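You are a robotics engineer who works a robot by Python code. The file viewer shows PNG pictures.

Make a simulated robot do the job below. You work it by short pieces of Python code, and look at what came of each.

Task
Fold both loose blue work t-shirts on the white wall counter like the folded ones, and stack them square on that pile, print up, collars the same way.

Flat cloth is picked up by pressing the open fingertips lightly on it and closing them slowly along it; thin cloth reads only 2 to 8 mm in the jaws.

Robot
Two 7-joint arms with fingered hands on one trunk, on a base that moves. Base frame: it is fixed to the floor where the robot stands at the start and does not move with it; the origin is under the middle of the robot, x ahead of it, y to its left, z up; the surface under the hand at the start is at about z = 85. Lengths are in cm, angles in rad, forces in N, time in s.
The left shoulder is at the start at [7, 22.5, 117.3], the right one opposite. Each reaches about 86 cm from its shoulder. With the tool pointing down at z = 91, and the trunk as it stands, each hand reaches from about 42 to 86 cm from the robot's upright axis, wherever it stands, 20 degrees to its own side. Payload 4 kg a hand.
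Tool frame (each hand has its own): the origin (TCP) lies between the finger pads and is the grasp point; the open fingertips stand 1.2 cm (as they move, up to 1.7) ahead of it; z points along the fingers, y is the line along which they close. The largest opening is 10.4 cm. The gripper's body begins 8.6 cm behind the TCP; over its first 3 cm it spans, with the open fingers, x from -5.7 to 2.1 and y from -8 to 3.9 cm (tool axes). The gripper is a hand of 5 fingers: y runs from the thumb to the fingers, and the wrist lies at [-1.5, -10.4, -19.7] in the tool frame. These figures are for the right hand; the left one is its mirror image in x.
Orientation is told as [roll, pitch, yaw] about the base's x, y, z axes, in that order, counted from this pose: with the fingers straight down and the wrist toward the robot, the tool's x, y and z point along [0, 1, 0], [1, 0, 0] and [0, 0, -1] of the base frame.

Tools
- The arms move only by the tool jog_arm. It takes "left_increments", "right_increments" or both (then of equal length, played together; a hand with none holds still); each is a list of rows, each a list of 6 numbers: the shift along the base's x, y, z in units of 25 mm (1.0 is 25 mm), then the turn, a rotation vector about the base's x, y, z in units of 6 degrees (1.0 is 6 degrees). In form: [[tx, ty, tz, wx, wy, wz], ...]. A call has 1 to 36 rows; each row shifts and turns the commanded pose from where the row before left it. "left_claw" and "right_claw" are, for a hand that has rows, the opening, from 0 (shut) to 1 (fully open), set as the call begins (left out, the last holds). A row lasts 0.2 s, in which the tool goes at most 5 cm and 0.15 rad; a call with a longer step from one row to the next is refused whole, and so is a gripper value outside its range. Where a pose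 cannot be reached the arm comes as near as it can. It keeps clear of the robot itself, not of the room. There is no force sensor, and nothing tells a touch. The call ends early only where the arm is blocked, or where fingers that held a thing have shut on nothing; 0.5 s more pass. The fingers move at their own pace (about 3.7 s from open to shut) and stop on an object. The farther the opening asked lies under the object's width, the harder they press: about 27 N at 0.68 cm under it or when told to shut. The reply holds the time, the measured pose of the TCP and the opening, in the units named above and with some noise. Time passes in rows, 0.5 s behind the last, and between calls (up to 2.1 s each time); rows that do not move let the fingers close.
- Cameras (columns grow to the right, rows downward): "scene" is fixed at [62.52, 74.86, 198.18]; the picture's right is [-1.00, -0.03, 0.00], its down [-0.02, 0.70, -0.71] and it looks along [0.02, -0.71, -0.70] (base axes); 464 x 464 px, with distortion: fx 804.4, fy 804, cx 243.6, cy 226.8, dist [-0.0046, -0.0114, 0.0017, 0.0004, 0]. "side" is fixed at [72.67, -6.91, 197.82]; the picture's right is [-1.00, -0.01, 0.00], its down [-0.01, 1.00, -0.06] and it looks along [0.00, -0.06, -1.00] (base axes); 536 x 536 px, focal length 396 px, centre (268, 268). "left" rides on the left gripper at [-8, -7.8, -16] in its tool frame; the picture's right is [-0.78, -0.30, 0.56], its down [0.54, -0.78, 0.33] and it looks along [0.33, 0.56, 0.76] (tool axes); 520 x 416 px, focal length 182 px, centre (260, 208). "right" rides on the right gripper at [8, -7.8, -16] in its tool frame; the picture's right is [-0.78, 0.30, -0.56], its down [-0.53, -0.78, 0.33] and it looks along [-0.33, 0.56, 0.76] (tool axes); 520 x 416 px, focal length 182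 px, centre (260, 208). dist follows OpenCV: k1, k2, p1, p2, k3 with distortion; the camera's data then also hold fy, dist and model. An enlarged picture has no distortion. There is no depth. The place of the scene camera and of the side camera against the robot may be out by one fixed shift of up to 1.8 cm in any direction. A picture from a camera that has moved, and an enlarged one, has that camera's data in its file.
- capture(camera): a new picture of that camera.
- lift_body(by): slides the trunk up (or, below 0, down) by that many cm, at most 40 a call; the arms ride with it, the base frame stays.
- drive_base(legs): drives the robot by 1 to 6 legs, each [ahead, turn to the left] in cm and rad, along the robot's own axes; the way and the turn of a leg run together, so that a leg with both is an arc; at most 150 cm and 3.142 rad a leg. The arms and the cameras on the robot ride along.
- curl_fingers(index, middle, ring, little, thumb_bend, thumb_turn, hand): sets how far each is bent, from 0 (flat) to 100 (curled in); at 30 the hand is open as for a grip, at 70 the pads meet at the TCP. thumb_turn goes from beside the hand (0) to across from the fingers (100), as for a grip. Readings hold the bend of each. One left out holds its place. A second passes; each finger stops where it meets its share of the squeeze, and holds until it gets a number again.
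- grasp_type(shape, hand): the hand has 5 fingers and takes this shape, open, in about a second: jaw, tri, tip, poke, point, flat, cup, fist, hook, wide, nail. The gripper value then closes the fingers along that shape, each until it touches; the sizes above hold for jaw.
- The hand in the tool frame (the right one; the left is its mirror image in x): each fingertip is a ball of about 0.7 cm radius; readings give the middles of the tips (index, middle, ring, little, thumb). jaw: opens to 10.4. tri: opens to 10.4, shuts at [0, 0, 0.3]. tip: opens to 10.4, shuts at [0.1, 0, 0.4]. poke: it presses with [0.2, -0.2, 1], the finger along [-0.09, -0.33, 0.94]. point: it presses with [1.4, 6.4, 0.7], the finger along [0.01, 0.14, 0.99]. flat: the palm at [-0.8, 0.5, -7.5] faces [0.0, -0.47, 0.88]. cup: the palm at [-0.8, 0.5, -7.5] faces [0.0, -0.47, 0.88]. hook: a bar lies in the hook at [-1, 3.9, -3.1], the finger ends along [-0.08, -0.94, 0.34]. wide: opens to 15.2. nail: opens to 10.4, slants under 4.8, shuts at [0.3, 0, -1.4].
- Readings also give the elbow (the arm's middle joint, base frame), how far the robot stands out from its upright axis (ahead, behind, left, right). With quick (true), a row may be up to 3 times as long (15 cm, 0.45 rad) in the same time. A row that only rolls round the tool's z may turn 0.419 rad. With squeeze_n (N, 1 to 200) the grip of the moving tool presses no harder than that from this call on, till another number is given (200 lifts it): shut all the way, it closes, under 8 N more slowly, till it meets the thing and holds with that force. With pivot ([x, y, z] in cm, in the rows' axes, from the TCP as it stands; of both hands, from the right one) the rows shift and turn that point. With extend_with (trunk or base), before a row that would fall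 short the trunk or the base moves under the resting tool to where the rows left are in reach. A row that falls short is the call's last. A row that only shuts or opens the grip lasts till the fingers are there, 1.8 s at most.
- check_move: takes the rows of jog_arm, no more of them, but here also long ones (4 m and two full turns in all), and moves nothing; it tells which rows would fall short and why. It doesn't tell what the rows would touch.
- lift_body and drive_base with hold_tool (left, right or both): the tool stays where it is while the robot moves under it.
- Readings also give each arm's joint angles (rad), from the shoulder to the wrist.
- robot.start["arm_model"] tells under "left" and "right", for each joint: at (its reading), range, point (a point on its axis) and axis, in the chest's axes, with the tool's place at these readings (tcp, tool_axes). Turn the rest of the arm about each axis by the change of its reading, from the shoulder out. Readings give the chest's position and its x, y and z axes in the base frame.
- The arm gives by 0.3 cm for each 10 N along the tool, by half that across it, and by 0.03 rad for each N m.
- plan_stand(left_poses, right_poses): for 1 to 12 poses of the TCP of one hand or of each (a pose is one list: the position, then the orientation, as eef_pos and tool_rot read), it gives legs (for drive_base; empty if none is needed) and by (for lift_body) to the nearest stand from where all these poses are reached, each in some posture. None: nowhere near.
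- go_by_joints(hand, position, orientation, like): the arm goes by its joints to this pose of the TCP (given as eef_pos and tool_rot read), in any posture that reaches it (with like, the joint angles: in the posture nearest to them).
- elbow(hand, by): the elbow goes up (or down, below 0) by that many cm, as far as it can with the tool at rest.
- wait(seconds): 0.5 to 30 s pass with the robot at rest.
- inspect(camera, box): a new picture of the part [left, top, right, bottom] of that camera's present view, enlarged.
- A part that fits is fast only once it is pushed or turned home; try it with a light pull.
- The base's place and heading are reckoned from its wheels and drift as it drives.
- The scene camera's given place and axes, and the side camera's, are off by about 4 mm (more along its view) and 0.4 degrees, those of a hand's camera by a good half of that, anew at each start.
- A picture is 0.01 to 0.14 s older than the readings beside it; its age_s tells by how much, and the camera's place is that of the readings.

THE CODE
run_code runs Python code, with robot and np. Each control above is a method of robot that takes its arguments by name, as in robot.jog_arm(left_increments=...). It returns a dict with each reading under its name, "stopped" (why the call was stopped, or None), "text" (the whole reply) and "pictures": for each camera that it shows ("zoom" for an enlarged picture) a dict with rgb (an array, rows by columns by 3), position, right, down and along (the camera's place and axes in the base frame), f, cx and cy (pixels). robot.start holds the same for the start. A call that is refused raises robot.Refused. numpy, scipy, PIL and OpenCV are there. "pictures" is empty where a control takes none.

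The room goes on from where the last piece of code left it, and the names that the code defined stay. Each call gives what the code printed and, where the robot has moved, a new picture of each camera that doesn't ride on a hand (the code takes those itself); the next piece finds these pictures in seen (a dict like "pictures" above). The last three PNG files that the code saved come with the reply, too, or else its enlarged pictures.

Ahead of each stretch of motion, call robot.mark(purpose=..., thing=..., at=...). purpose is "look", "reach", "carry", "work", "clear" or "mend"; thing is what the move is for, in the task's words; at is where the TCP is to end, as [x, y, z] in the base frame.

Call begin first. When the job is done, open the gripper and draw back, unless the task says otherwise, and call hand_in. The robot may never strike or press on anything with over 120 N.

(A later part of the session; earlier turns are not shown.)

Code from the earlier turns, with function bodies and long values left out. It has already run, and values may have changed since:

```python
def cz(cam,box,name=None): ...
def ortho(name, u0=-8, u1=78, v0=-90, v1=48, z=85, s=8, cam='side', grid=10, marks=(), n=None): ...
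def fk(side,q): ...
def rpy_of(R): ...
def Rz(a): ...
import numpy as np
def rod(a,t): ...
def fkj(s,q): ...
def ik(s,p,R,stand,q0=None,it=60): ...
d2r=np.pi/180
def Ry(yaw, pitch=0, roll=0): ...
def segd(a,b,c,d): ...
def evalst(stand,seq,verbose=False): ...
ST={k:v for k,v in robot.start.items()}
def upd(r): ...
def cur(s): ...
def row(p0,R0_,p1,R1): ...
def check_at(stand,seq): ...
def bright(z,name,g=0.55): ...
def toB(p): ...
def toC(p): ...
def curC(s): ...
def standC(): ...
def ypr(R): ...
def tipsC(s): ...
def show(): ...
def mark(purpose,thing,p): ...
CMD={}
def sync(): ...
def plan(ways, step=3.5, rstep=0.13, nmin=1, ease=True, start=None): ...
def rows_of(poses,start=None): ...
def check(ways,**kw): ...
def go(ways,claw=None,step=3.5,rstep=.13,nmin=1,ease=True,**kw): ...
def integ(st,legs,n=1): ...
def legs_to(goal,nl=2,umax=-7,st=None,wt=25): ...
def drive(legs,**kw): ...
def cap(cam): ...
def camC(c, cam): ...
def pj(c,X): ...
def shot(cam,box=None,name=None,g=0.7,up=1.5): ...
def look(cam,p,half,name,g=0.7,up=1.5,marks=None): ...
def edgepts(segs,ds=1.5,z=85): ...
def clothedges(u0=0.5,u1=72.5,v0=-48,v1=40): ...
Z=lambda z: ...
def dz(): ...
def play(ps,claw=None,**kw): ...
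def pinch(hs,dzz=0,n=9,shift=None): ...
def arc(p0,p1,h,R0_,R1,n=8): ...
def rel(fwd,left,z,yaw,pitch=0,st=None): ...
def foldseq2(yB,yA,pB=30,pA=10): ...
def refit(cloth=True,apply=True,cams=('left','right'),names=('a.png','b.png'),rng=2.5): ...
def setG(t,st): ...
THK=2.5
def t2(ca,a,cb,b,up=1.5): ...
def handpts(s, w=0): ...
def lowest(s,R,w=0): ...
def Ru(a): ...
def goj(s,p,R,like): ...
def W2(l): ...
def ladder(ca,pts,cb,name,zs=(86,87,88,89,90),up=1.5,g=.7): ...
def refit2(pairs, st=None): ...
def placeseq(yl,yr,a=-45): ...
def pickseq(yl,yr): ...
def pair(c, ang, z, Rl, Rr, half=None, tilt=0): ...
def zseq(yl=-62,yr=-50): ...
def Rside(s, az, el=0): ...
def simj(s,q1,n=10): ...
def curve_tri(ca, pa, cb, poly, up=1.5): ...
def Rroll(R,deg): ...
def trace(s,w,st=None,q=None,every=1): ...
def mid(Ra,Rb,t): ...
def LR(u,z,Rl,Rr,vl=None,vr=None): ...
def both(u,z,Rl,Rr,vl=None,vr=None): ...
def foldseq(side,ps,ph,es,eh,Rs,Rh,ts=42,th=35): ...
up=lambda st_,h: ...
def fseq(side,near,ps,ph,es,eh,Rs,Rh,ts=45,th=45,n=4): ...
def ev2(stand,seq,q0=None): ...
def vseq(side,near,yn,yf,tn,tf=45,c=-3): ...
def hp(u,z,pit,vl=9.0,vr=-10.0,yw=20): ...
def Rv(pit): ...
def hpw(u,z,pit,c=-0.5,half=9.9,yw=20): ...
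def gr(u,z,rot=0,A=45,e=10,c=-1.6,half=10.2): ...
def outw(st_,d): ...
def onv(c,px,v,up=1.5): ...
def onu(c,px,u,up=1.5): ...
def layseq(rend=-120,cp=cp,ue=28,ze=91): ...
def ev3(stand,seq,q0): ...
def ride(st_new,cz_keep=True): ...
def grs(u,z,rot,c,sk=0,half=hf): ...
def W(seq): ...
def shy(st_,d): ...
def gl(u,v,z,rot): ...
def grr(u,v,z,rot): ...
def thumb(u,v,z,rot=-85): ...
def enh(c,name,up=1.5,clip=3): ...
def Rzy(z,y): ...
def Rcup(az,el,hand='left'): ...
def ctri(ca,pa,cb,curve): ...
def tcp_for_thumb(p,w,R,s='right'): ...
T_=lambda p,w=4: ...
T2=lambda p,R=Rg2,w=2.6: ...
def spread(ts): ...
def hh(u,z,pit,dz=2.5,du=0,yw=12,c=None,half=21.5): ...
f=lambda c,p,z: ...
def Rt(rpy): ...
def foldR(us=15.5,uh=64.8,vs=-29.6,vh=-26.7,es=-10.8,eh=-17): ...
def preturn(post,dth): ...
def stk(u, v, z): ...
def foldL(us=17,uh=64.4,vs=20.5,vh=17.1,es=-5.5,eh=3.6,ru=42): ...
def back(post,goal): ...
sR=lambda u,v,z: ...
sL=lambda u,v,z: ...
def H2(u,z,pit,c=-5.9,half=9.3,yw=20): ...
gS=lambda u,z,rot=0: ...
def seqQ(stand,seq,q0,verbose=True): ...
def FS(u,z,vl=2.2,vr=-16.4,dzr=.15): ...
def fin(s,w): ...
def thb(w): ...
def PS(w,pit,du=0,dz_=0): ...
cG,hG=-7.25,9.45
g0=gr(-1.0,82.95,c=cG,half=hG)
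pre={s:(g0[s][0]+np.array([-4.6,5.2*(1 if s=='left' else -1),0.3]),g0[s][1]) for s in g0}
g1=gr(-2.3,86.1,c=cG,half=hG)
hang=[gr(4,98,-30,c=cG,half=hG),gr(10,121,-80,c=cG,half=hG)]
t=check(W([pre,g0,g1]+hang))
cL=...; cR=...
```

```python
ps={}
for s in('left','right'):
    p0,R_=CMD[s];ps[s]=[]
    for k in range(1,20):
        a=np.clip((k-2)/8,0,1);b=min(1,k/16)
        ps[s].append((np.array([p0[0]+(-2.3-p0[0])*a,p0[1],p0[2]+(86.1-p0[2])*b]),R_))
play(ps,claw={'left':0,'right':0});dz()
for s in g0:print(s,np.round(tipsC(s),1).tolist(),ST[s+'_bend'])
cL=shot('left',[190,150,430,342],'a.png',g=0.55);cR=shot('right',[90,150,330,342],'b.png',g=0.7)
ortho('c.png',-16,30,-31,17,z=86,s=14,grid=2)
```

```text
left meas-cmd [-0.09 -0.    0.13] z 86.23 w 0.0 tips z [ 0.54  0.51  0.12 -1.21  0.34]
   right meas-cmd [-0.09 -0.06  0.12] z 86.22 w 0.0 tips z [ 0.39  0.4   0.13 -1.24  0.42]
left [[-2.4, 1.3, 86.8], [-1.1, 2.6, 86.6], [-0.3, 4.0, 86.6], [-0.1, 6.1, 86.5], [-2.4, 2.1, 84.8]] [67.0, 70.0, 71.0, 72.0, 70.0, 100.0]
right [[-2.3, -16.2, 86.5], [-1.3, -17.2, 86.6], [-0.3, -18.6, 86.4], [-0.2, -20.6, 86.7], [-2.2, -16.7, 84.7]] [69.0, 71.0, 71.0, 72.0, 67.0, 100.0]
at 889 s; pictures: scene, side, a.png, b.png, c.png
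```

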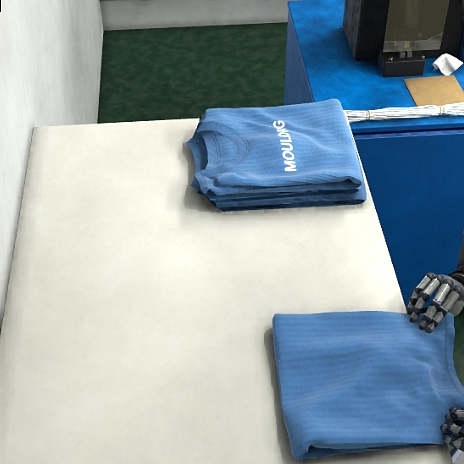

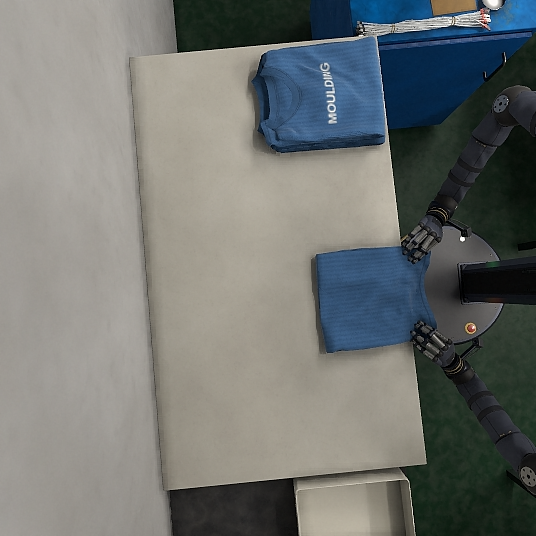

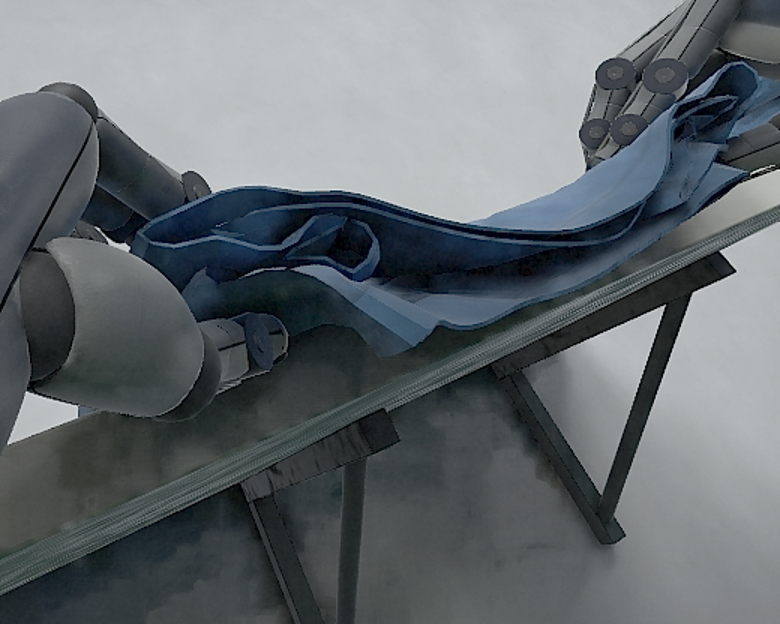

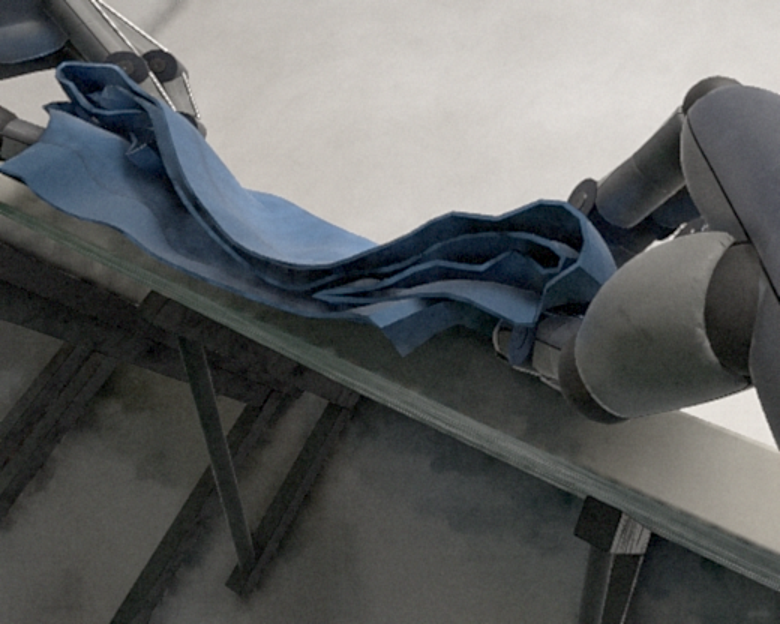

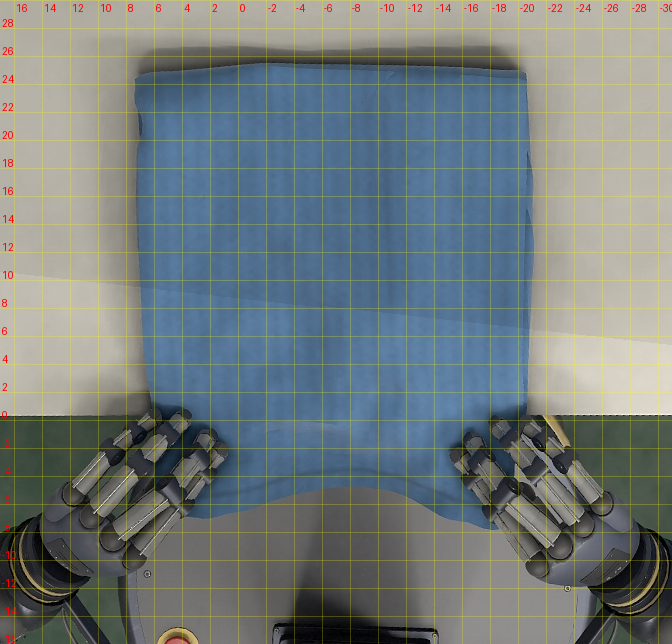

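```python
hang=[gr(4,98,-30,c=cG,half=hG),gr(10,122,-80,c=cG,half=hG)]
t=check(W(hang));print(t)
if 'every row' in t:
    mark('carry','folded t-shirt 2 to the pile',(10,cG,122))
    go(W(hang),step=2.6,rstep=.09);show()
    ca=look('scene',(8,cG,106),28,'a.png')
    cl=shot('left',[0,0,520,416],'b.png')
    cr=shot('right',[0,0,520,416],'c.png')
```

```text
every row is in reach
t 893.0 stopped None stand [-39.39  -7.64  -0.66 125.97]
  left [  9.95   2.18 122.08] [ -7.08   3.32 -44.29] w 0.0 q [2.19, 1.114, -1.991, 2.161, 1.616, -0.56, 1.269]
  right [  9.92 -16.73 122.03] [ 7.24  2.98 44.18] w 0.0 q [1.929, 1.075, -1.695, 2.136, 1.552, -0.668, 1.288]
at 894 s; pictures: scene, side, a.png, b.png, c.png
```

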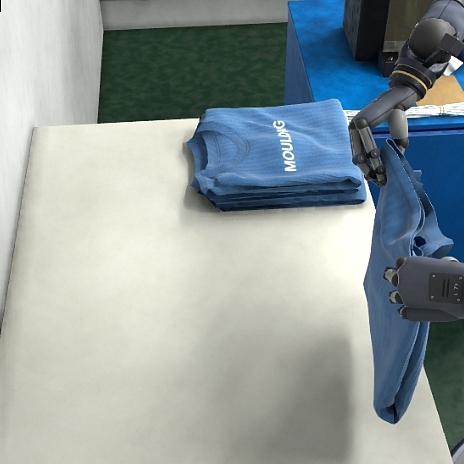

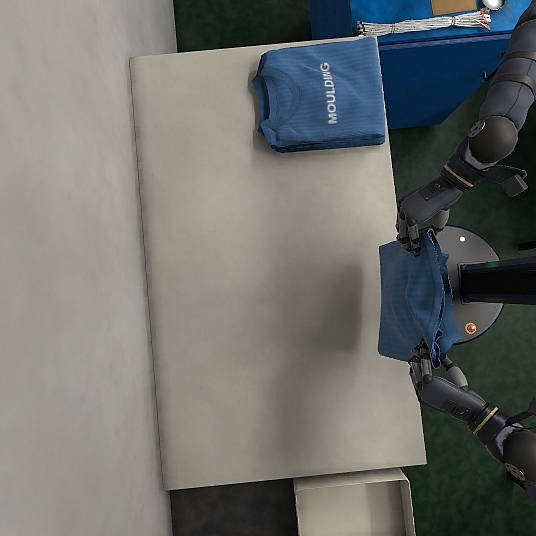

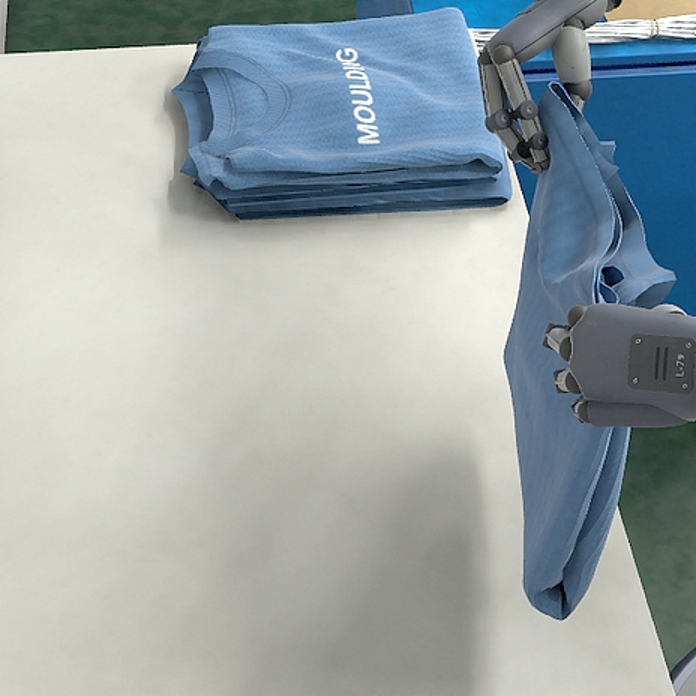

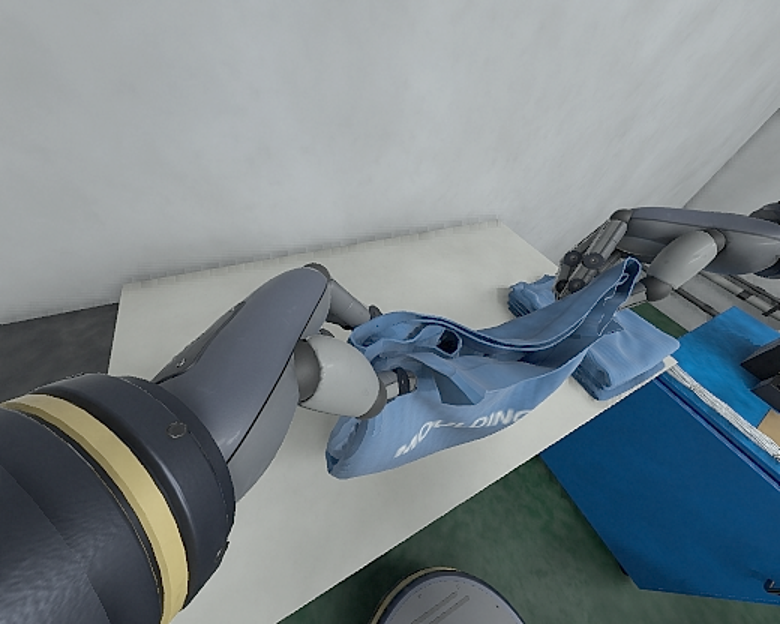

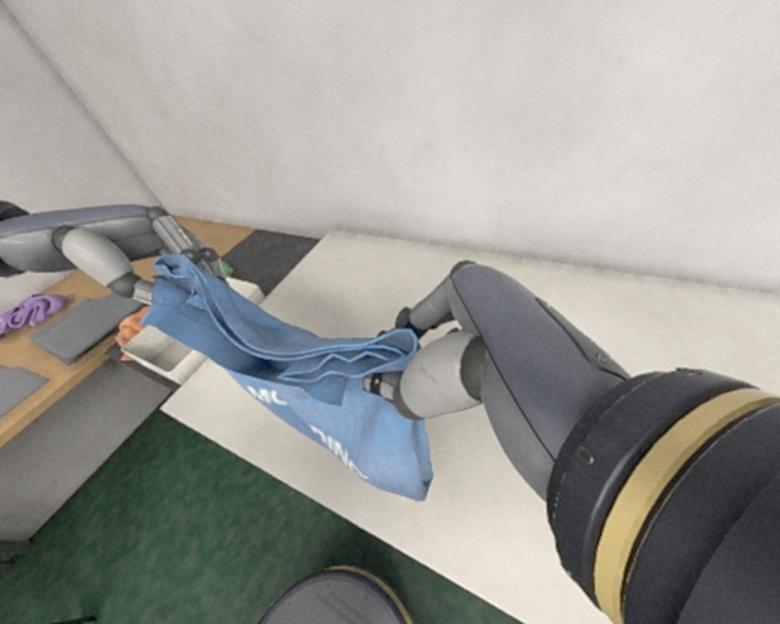

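```python
ortho('a.png',-6,46,-92,-40,z=90,s=14,grid=2)
def lay2(dz_=3.0,hf_=9.7):
    return [grs(9,119+dz_,-80,-58,0,hf_),grs(2.4,115.6+dz_,-84,-65.3,0,hf_),grs(3.0,113.6+dz_,-86,-65.3,0,hf_),grs(7,112+dz_,-92,-65.3,.1,hf_),grs(12,108.2+dz_,-100,-65.25,.2,hf_),grs(17,103+dz_,-110,-65.2,.3,hf_),grs(22,97+dz_,-123,-65.15,.4,hf_),grs(25.6,92+dz_,-135,-65.1,.4,hf_),grs(28.4,91.8+dz_,-132,-64.9,.8,hf_)]
S=(-27,-35,-3*d2r,115)
print(check_at(S,[ride(S)]+lay2()))
L=legs_to(S[:3],3);print(L);tr=integ(standC(),np.array(L),4)
for t_ in tr:
    rd=ride(t_);print(np.round([t_[0],t_[1],t_[2]/d2r],1),np.round(rd['left'][0],1),np.round(rd['right'][0],1))
print(ST['right_elbow'] if 'right_elbow' in ST else [k for k in ST])
cb=look('side',(10,-7,100),22,'b.png');ca=look('scene',(8,-4,100),22,'c.png')
```

```text
every row is in reach
[[-1.39, -1.101], [30.59, -0.041], [0.68, 1.101]]
[-39.7  -7.6 -16.4] [ 10.5 -11.5 122. ] [  5.3 -29.7 122. ]
[-40.   -7.4 -32.2] [  7.2 -24.9 122. ] [ -2.7 -41.  122. ]
[-40.3  -7.2 -48. ] [  0.4 -36.9 122. ] [-13.5 -49.7 122. ]
[-40.5  -6.9 -63.7] [ -9.4 -46.5 122. ] [-26.2 -55.1 122. ]
[-37.2 -13.8 -64.3] [ -6.4 -53.7 122. ] [-23.4 -62.1 122. ]
[-33.9 -20.7 -64.9] [ -3.6 -60.9 122. ] [-20.6 -69.1 122. ]
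[-30.7 -27.7 -65.5] [ -0.8 -68.2 122. ] [-17.9 -76.2 122. ]
[-27.5 -34.6 -66.1] [  1.9 -75.5 122. ] [-15.2 -83.3 122. ]
[-27.5 -34.8 -50.3] [ 12.  -66.1 122. ] [ -2.4 -78.3 122. ]
[-27.3 -34.9 -34.6] [ 19.2 -54.3 122. ] [  8.6 -70.  122. ]
[-27.2 -35.  -18.8] [ 22.8 -41.  122. ] [ 16.9 -58.9 122. ]
[-27. -35.  -3.] [ 22.7 -27.2 122. ] [ 22.  -46.1 122. ]
[25.0, -59.5, 131.9]
at 894 s; pictures: scene, side, a.png, b.png, c.png
```

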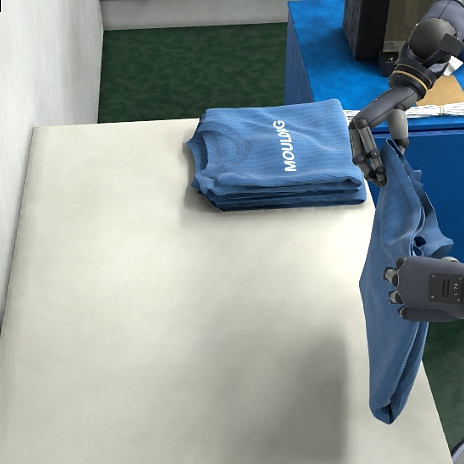

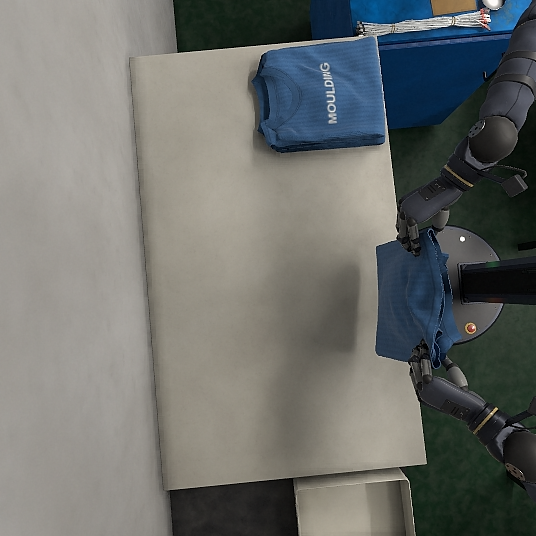

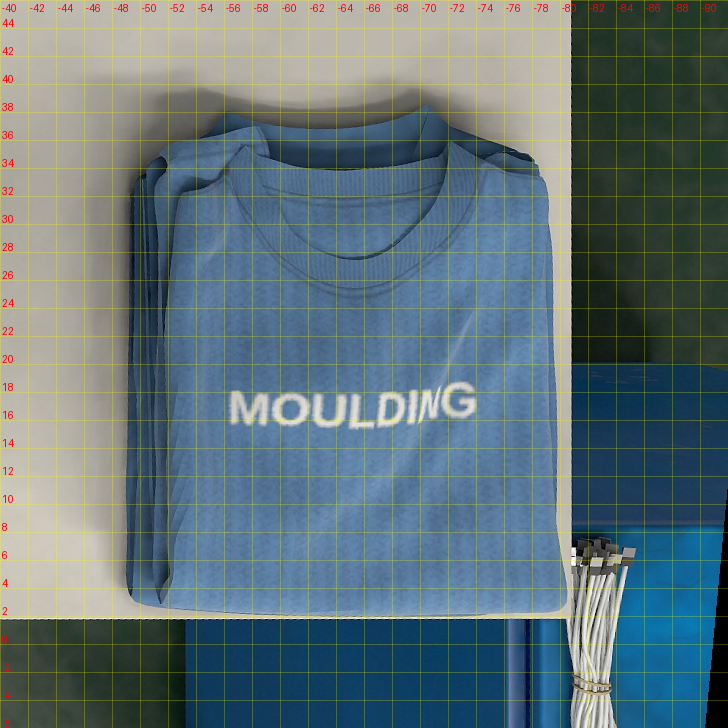

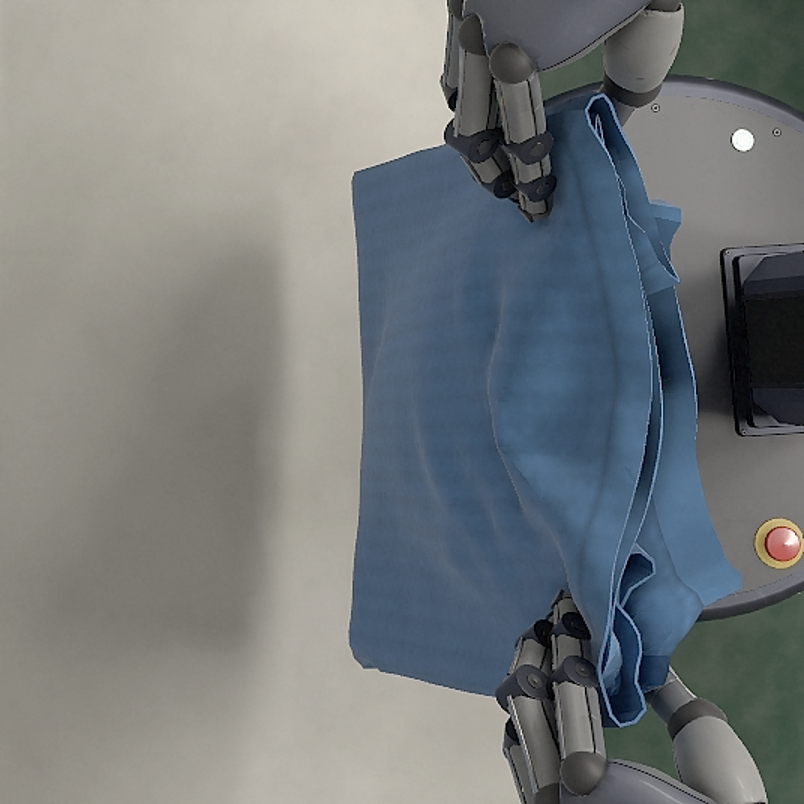

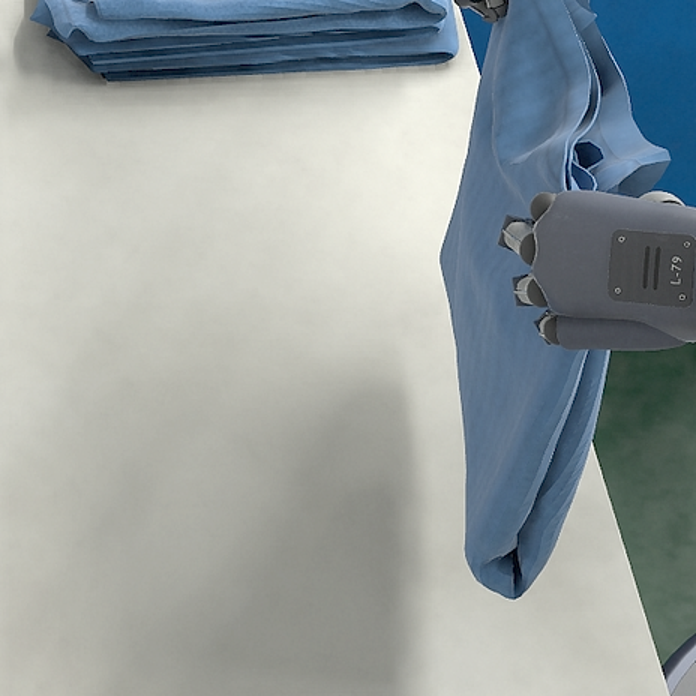

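```python
mark('carry','folded t-shirt 2 to the pile',(22.5,-36.6,122))
drive(L);show()
if not ST['stopped']:
    upd(robot.lift_body(by=115-standC()[3],hold_tool='both'));sync();show()
    cl=shot('left',[0,0,520,416],'a.png');cr=shot('right',[0,0,520,416],'b.png')
    c2=look('side',(20,-42,110),24,'c.png',marks=list(tipsC('left'))+list(tipsC('right')))
```

```text
t 902.1 stopped None stand [-26.82 -35.06  -2.56 125.97]
  left [ 22.58 -27.18 122.05] [ -8.86   2.92 -44.4 ] w 0.0 q [2.185, 1.114, -1.986, 2.157, 1.627, -0.565, 1.265]
  right [ 22.   -46.13 122.04] [ 5.47  2.92 44.18] w 0.0 q [1.927, 1.077, -1.689, 2.136, 1.553, -0.672, 1.288]
t 904.3 stopped None stand [-26.83 -35.06  -2.56 114.99]
  left [ 22.59 -27.18 122.18] [ -8.86   2.92 -44.4 ] w 0.0 q [2.327, 1.044, -1.829, 1.993, 1.932, -0.792, 1.145]
  right [ 21.98 -46.1  122.12] [ 5.47  2.98 44.18] w 0.0 q [2.093, 0.998, -1.555, 1.972, 1.826, -0.885, 1.199]
at 905 s; pictures: scene, side, a.png, b.png, c.png
```

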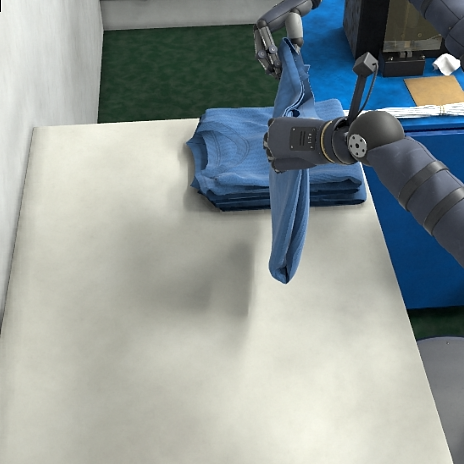

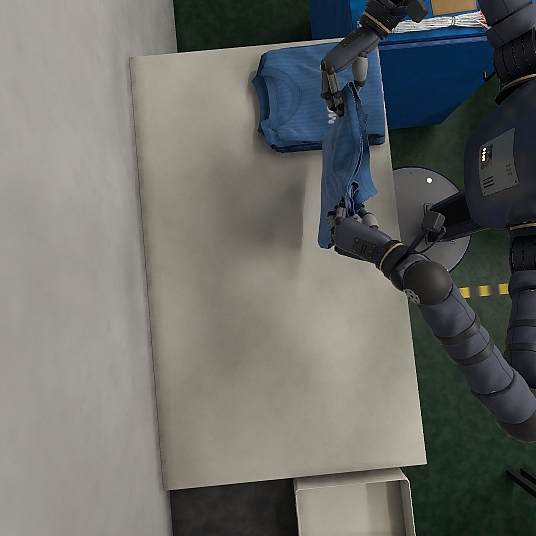

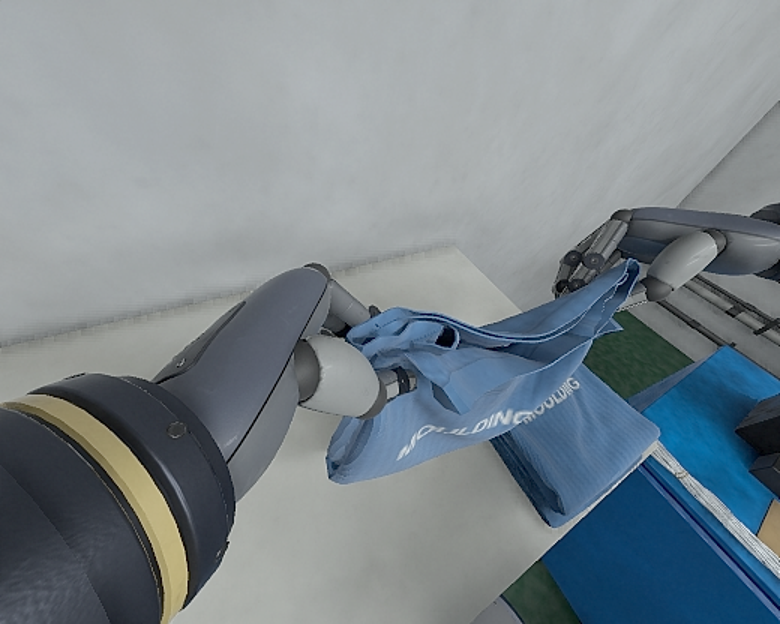

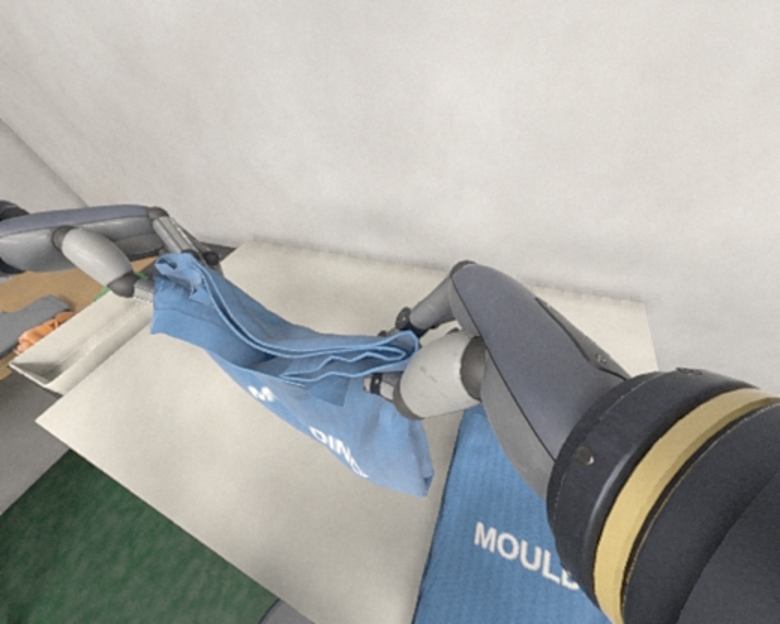

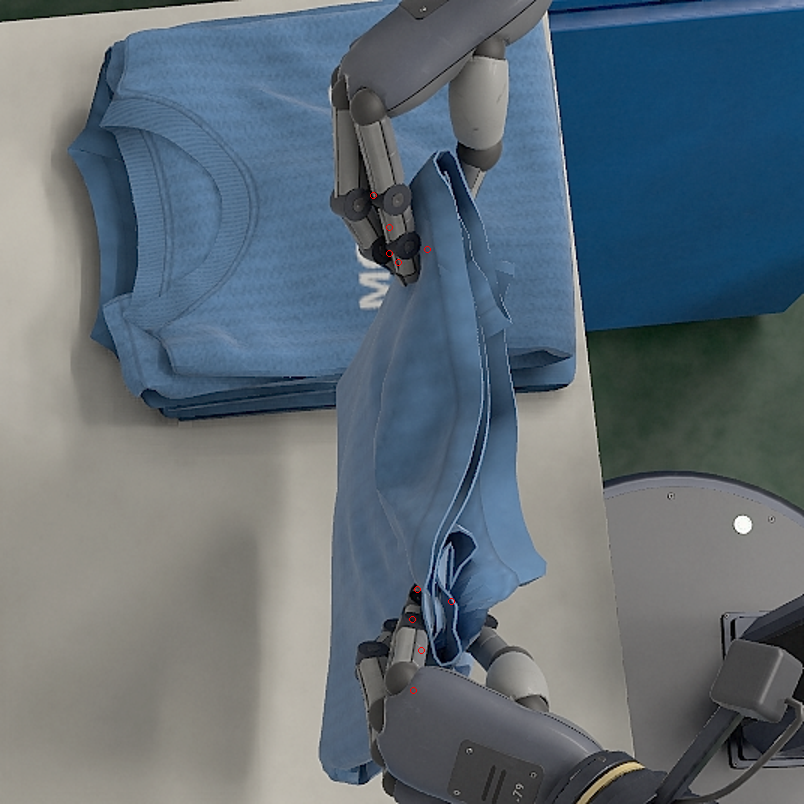

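```python
print(f(cr,(37,421),85),f(cr,(246,241),85),f(cr,(648,300),85),f(cl,(456,243),85),f(cl,(497,597),85),f(cl,(560,540),85))
print('M print',f(cr,(478,522),90.5),f(c2,(361,309),90.5),'  ',f(cr,(473,545),90.5),f(c2,(388,309),90.5))
print('pile corner',f(cl,(552,528),86),f(c2,(570,387),86))
c1=look('scene',(22,-33,102),20,'a.png',marks=list(tipsC('left'))+list(tipsC('right')))
c3=look('side',(23,-24,98),10,'b.png')
cl2=look('left',(22,-30,100),22,'c.png')
```

```text
[-0.76 38.96 85.  ] [71.16 40.26 85.  ] [ 75.48 -84.49  85.  ] [ 74.74 -84.85  85.  ] [  0.27 -38.21  85.  ] [  0.31 -52.15  85.  ]
M print [ 18.76 -56.63  90.5 ] [ 18.09 -56.23  90.5 ]    [ 16.12 -56.52  90.5 ] [ 16.11 -56.04  90.5 ]
pile corner [  2.25 -51.57  86.  ] [  1.96 -50.56  86.  ]
at 905 s; pictures: a.png, b.png, c.png
```

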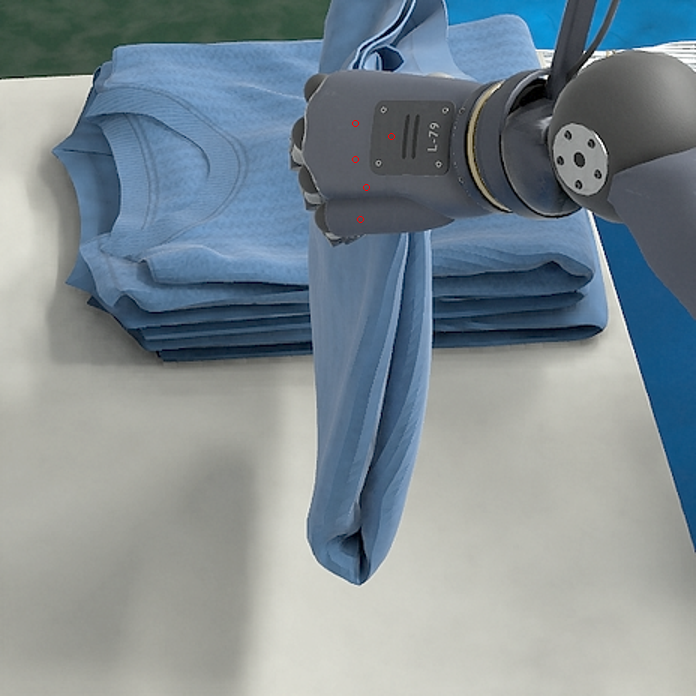

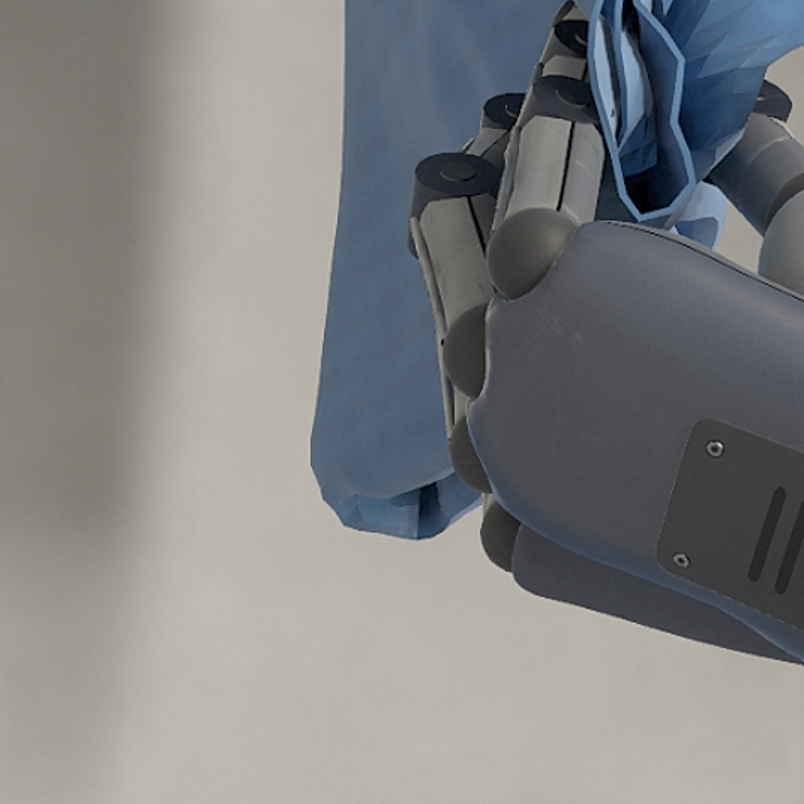

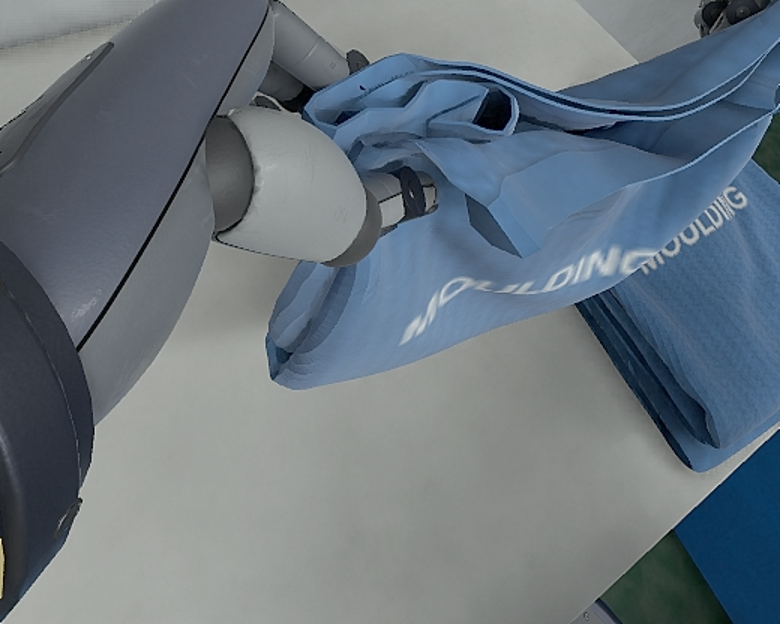

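```python
refit2([((-0.76,39.3),(0,40.5)),((18.76,-56.63),(18.4,-56.2)),((16.12,-56.52),(16.0,-56.04)),((0.3,-45),(0,-44.2)),((2.25,-51.4),(1.96,-50.6))]);sync();show()
print('low L',t2(c1,(360,583),c3,(418,538)),t2(c1,(320,562),c3,(345,525)))
cl=shot('left',[0,0,520,416]);cr=shot('right',[0,0,520,416])
print('low L hand',t2(cl,(335,483),c1,(360,583)))
for u in(21,22,23,24):print('R low',onu(cr,(426,495),u))
print('R low',curve_tri(cr,(426,495),c2,[(345,370),(337,385),(336,420)]), t2(cr,(432,478),c2,(338,383)))
c4=look('side',(20,-42,110),24,'c.png',marks=list(tipsC('left'))+list(tipsC('right')))
print('neck L',t2(c2,(545,572),cr,(153,332)),t2(c2,(545,572),cl,(460,413)),'neck R',t2(c2,(514,265),cr,(342,405)),t2(c2,(514,265),cl,(621,329)))
```

```text
refit2 [-0.07  1.13] -0.6582020331856276 [ 0.02 -0.37  0.04  0.18 -0.2   0.16  0.11  0.02  0.03 -0.  ]
t 904.3 stopped None stand [-26.9  -33.92  -3.21 114.99]
  left [ 22.61 -26.62 122.18] [ -9.52   2.92 -44.4 ] w 0.0 q [2.327, 1.044, -1.829, 1.993, 1.932, -0.792, 1.145]
  right [ 21.78 -45.53 122.12] [ 4.81  2.98 44.18] w 0.0 q [2.093, 0.998, -1.555, 1.972, 1.826, -0.885, 1.199]
low L (array([ 22.7, -20.9,  95.5]), np.float64(0.01)) (array([ 24.9, -21.2,  97.1]), np.float64(0.19))
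low L hand (array([ 22.3, -21.4,  94.7]), np.float64(0.73))
R low [ 21.  -47.2  70.2]
R low [ 22.  -46.6  61. ]
R low [ 23.  -46.   51.9]
R low [ 24.  -45.4  42.7]
R low (array([ 19.1, -48.3,  87.5]), np.float64(18.8)) (array([ 20.8, -49.2,  94.6]), np.float64(0.68))
neck L (array([ 17.3, -28. , 124.2]), np.float64(0.45)) (array([ 17.3, -27.7, 124.5]), np.float64(0.44)) neck R (array([ 17.1, -44.4, 123.4]), np.float64(1.23)) (array([ 17.1, -43.5, 124.4]), np.float64(0.43))
at 905 s; pictures: c.png
```

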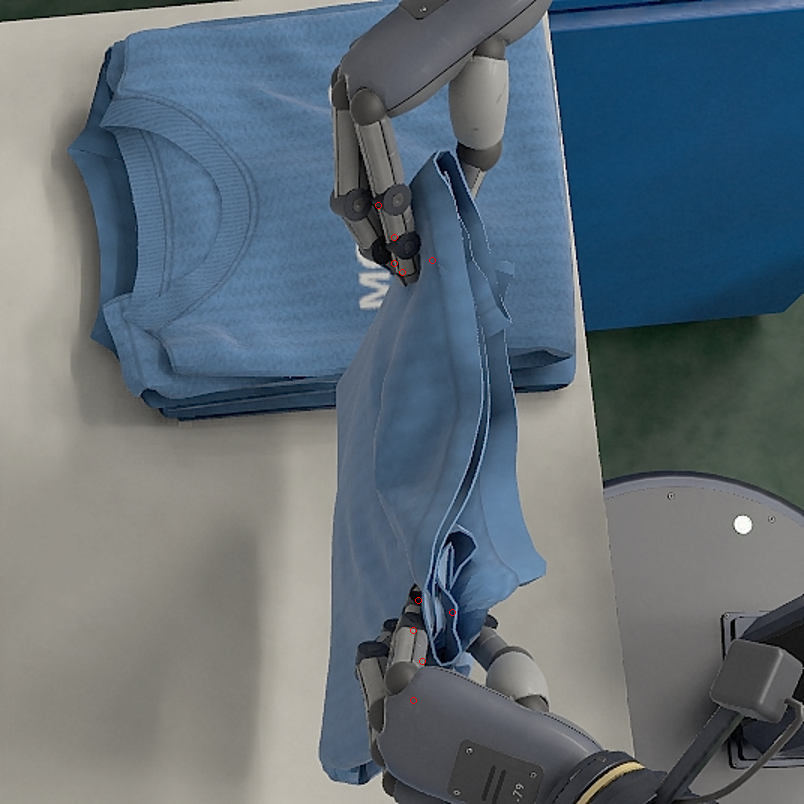

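```python
hf2=9.7
over=[grs(11,122,-80,-58.5,0,hf2),grs(4.0,119.8,-84,-66.2,0,hf2)]
layd=[grs(4.5,117.6,-86,-66.2,0,hf2),grs(8.5,116,-92,-66.1,0,hf2),grs(13.5,112.2,-100,-66.0,0,hf2),grs(18.5,107,-110,-65.9,0,hf2),grs(23.5,100.8,-123,-65.7,0.1,hf2),grs(27.2,95.6,-134,-65.6,0.1,hf2)]
print([lowest(s,layd[-1][s][1],w_) for s in('left','right') for w_ in (0.5,4.5)])
r=check(W(over+layd));print(r)
if 'every row' in r:
    mark('carry','folded t-shirt 2 onto the pile',(28.5,-65.6,95.3))
    go(W(over),step=2.6,rstep=.09);show()
    c1=look('scene',(8,-62,100),24,'a.png')
    cl=shot('left',[0,0,520,416],'b.png');cr=shot('right',[0,0,520,416],'c.png')
```

```text
[(np.float64(-4.14), 5), (np.float64(-4.91), 5), (np.float64(-4.14), 5), (np.float64(-4.91), 5)]
every row is in reach
t 908.4 stopped None stand [-26.9  -33.93  -3.21 114.9 ]
  left [  3.95 -56.53 119.72] [ -7.    -0.8  -44.69] w 0.0 q [2.583, 0.122, -1.698, 2.065, 1.454, -0.78, 2.536]
  right [  3.93 -75.96 119.71] [ 7.1  -0.92 44.81] w 0.0 q [2.114, 1.791, -1.395, 1.812, 2.33, -1.567, 0.4]
at 909 s; pictures: scene, side, a.png, b.png, c.png
```

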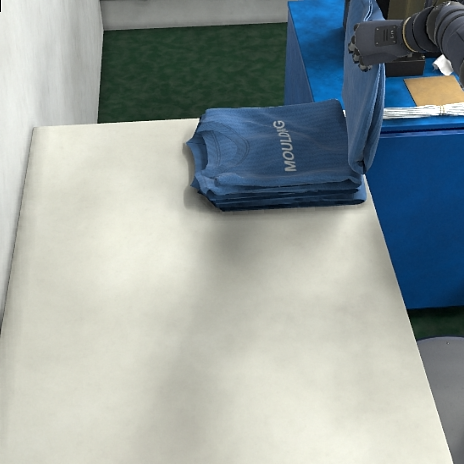

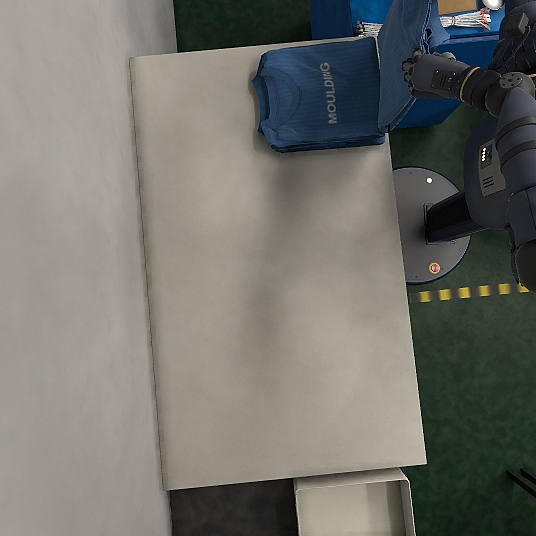

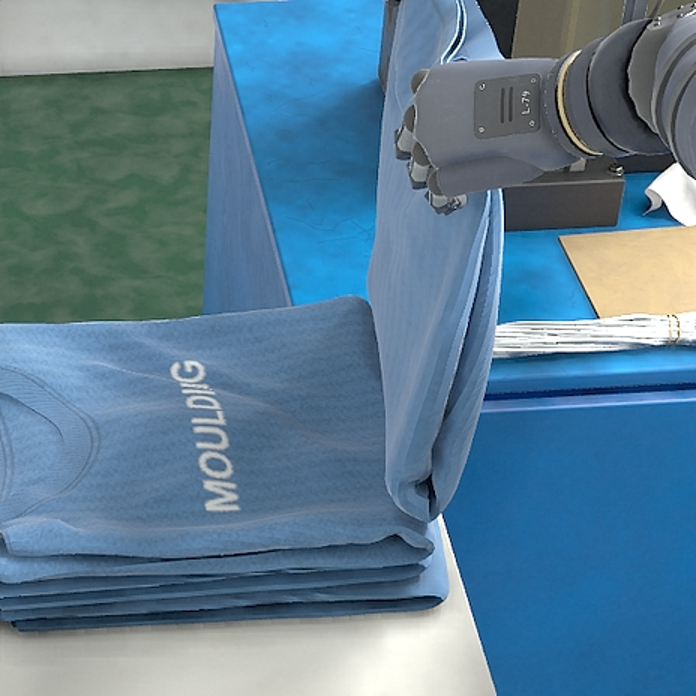

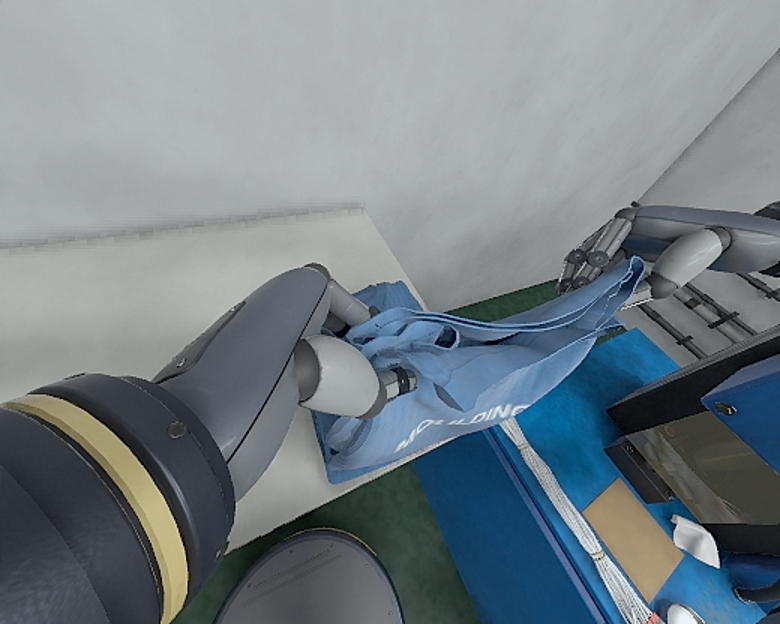

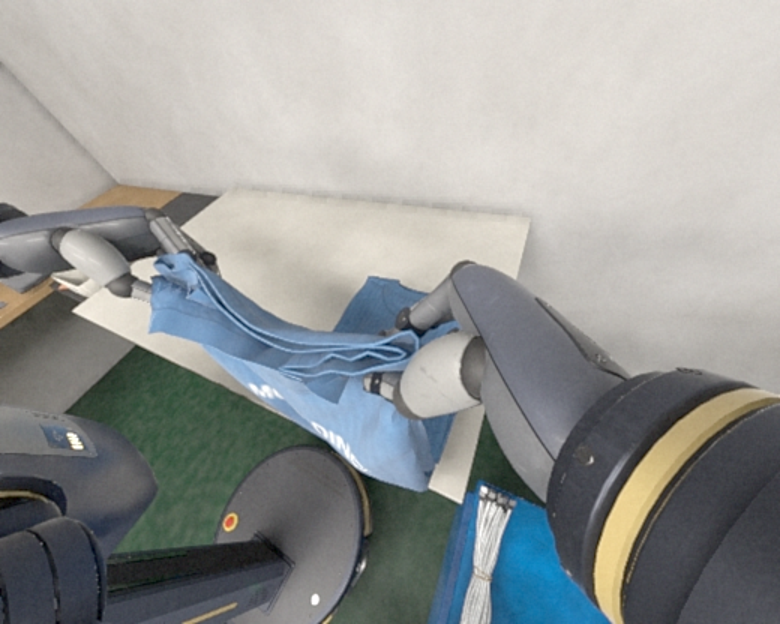

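```python
k1=look('scene',(4,-53,92),7,'a.png');k2=look('side',(4,-53,92),7,'b.png')
for s in('left','right'):
    p,R=grs(29,95.4,-132,-65.6,0,hf2)[s];P_=handpts(s,.5);X=p+P_[:,:3]@R.T;X[:,2]-=P_[:,3];print(s,np.round(X[:9],1).tolist())
```

```text
left [[29.7, -56.7, 94.1], [28.9, -55.5, 93.2], [28.3, -54.1, 92.5], [28.5, -52.2, 92.0], [28.2, -56.0, 95.3], [32.1, -49.6, 91.4], [34.1, -54.3, 93.9], [33.9, -46.8, 93.5], [36.5, -50.6, 96.4]]
right [[29.7, -74.5, 94.1], [28.9, -75.7, 93.2], [28.3, -77.1, 92.5], [28.5, -79.0, 92.0], [28.2, -75.2, 95.3], [32.1, -81.6, 91.4], [34.1, -76.9, 93.9], [33.9, -84.4, 93.5], [36.5, -80.6, 96.4]]
at 911 s; pictures: a.png, b.png
```

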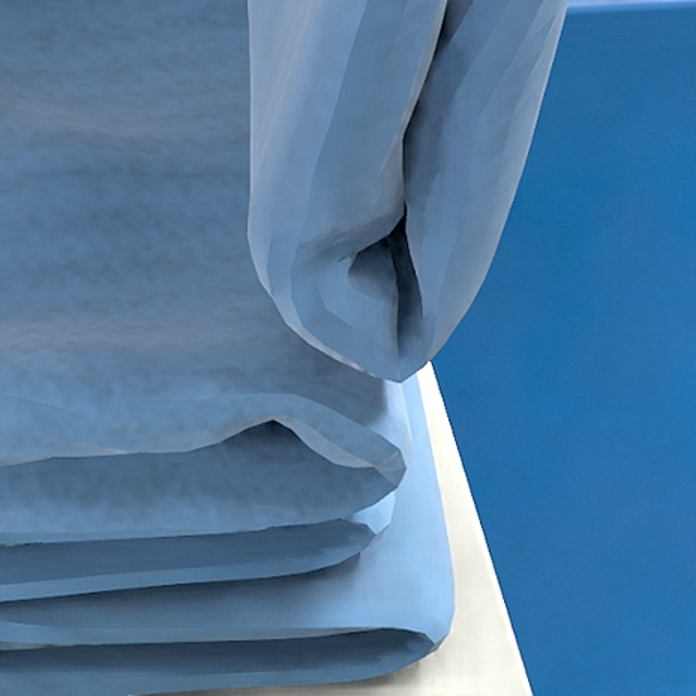

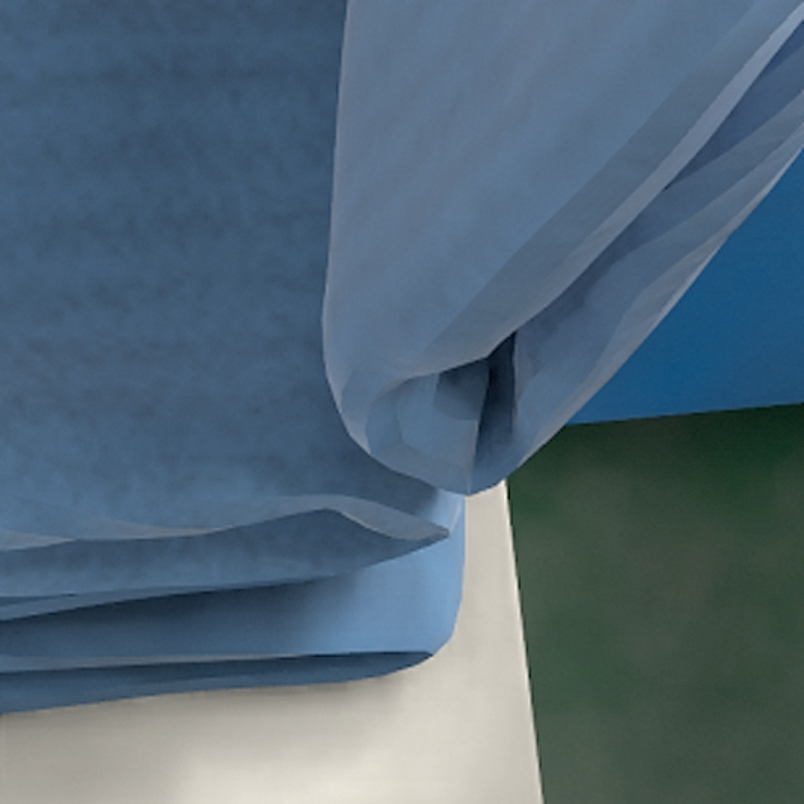

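```python
print('hang',t2(k1,(402,382),k2,(468,496)),'shirt1',t2(k1,(400,480),k2,(448,537)),t2(k1,(275,420),k2,(330,509)),'pile',t2(k1,(437,645),k2,(432,657)))
```

```text
hang (array([  3.5, -51. ,  93. ]), np.float64(0.04)) shirt1 (array([  3. , -51.4,  90. ]), np.float64(0.27)) (array([  5.7, -51.4,  91.9]), np.float64(0.4)) pile (array([  2.1, -50.7,  86. ]), np.float64(0.04))
at 911 s; pictures: none, as the robot has not moved
```

```python
layd=[grs(4.6,117.7,-86,-66.35,0,hf2),grs(8.6,116.2,-92,-66.25,0,hf2),grs(13.6,112.6,-100,-66.1,0,hf2),grs(18.6,107.4,-110,-66.0,0,hf2),grs(23.6,101.2,-123,-65.8,0.1,hf2),grs(27.2,95.9,-134,-65.7,0.1,hf2)]
r=check(W(layd));print(r)
if 'every row' in r:
    go(W(layd),step=1.8,rstep=.07);show()
    c1=look('scene',(20,-65,92),22,'a.png')
    ortho('b.png',-6,46,-92,-40,z=93,s=14,grid=2)
    cr=shot('right',[0,0,520,416],'c.png')
```

```text
every row is in reach
t 916.1 stopped None stand [-26.9  -33.92  -3.21 114.98]
  left [ 27.18 -55.97  95.82] [-11.24 -50.59 -53.23] w 0.0 q [1.55, 0.051, -1.689, 1.028, 2.149, -0.967, 1.311]
  right [ 27.39 -75.37  95.84] [ 11.17 -50.48  53.4 ] w 0.0 q [1.534, 0.707, -1.759, 0.407, 2.36, -1.815, 0.155]
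at 917 s; pictures: scene, side, a.png, b.png, c.png
```

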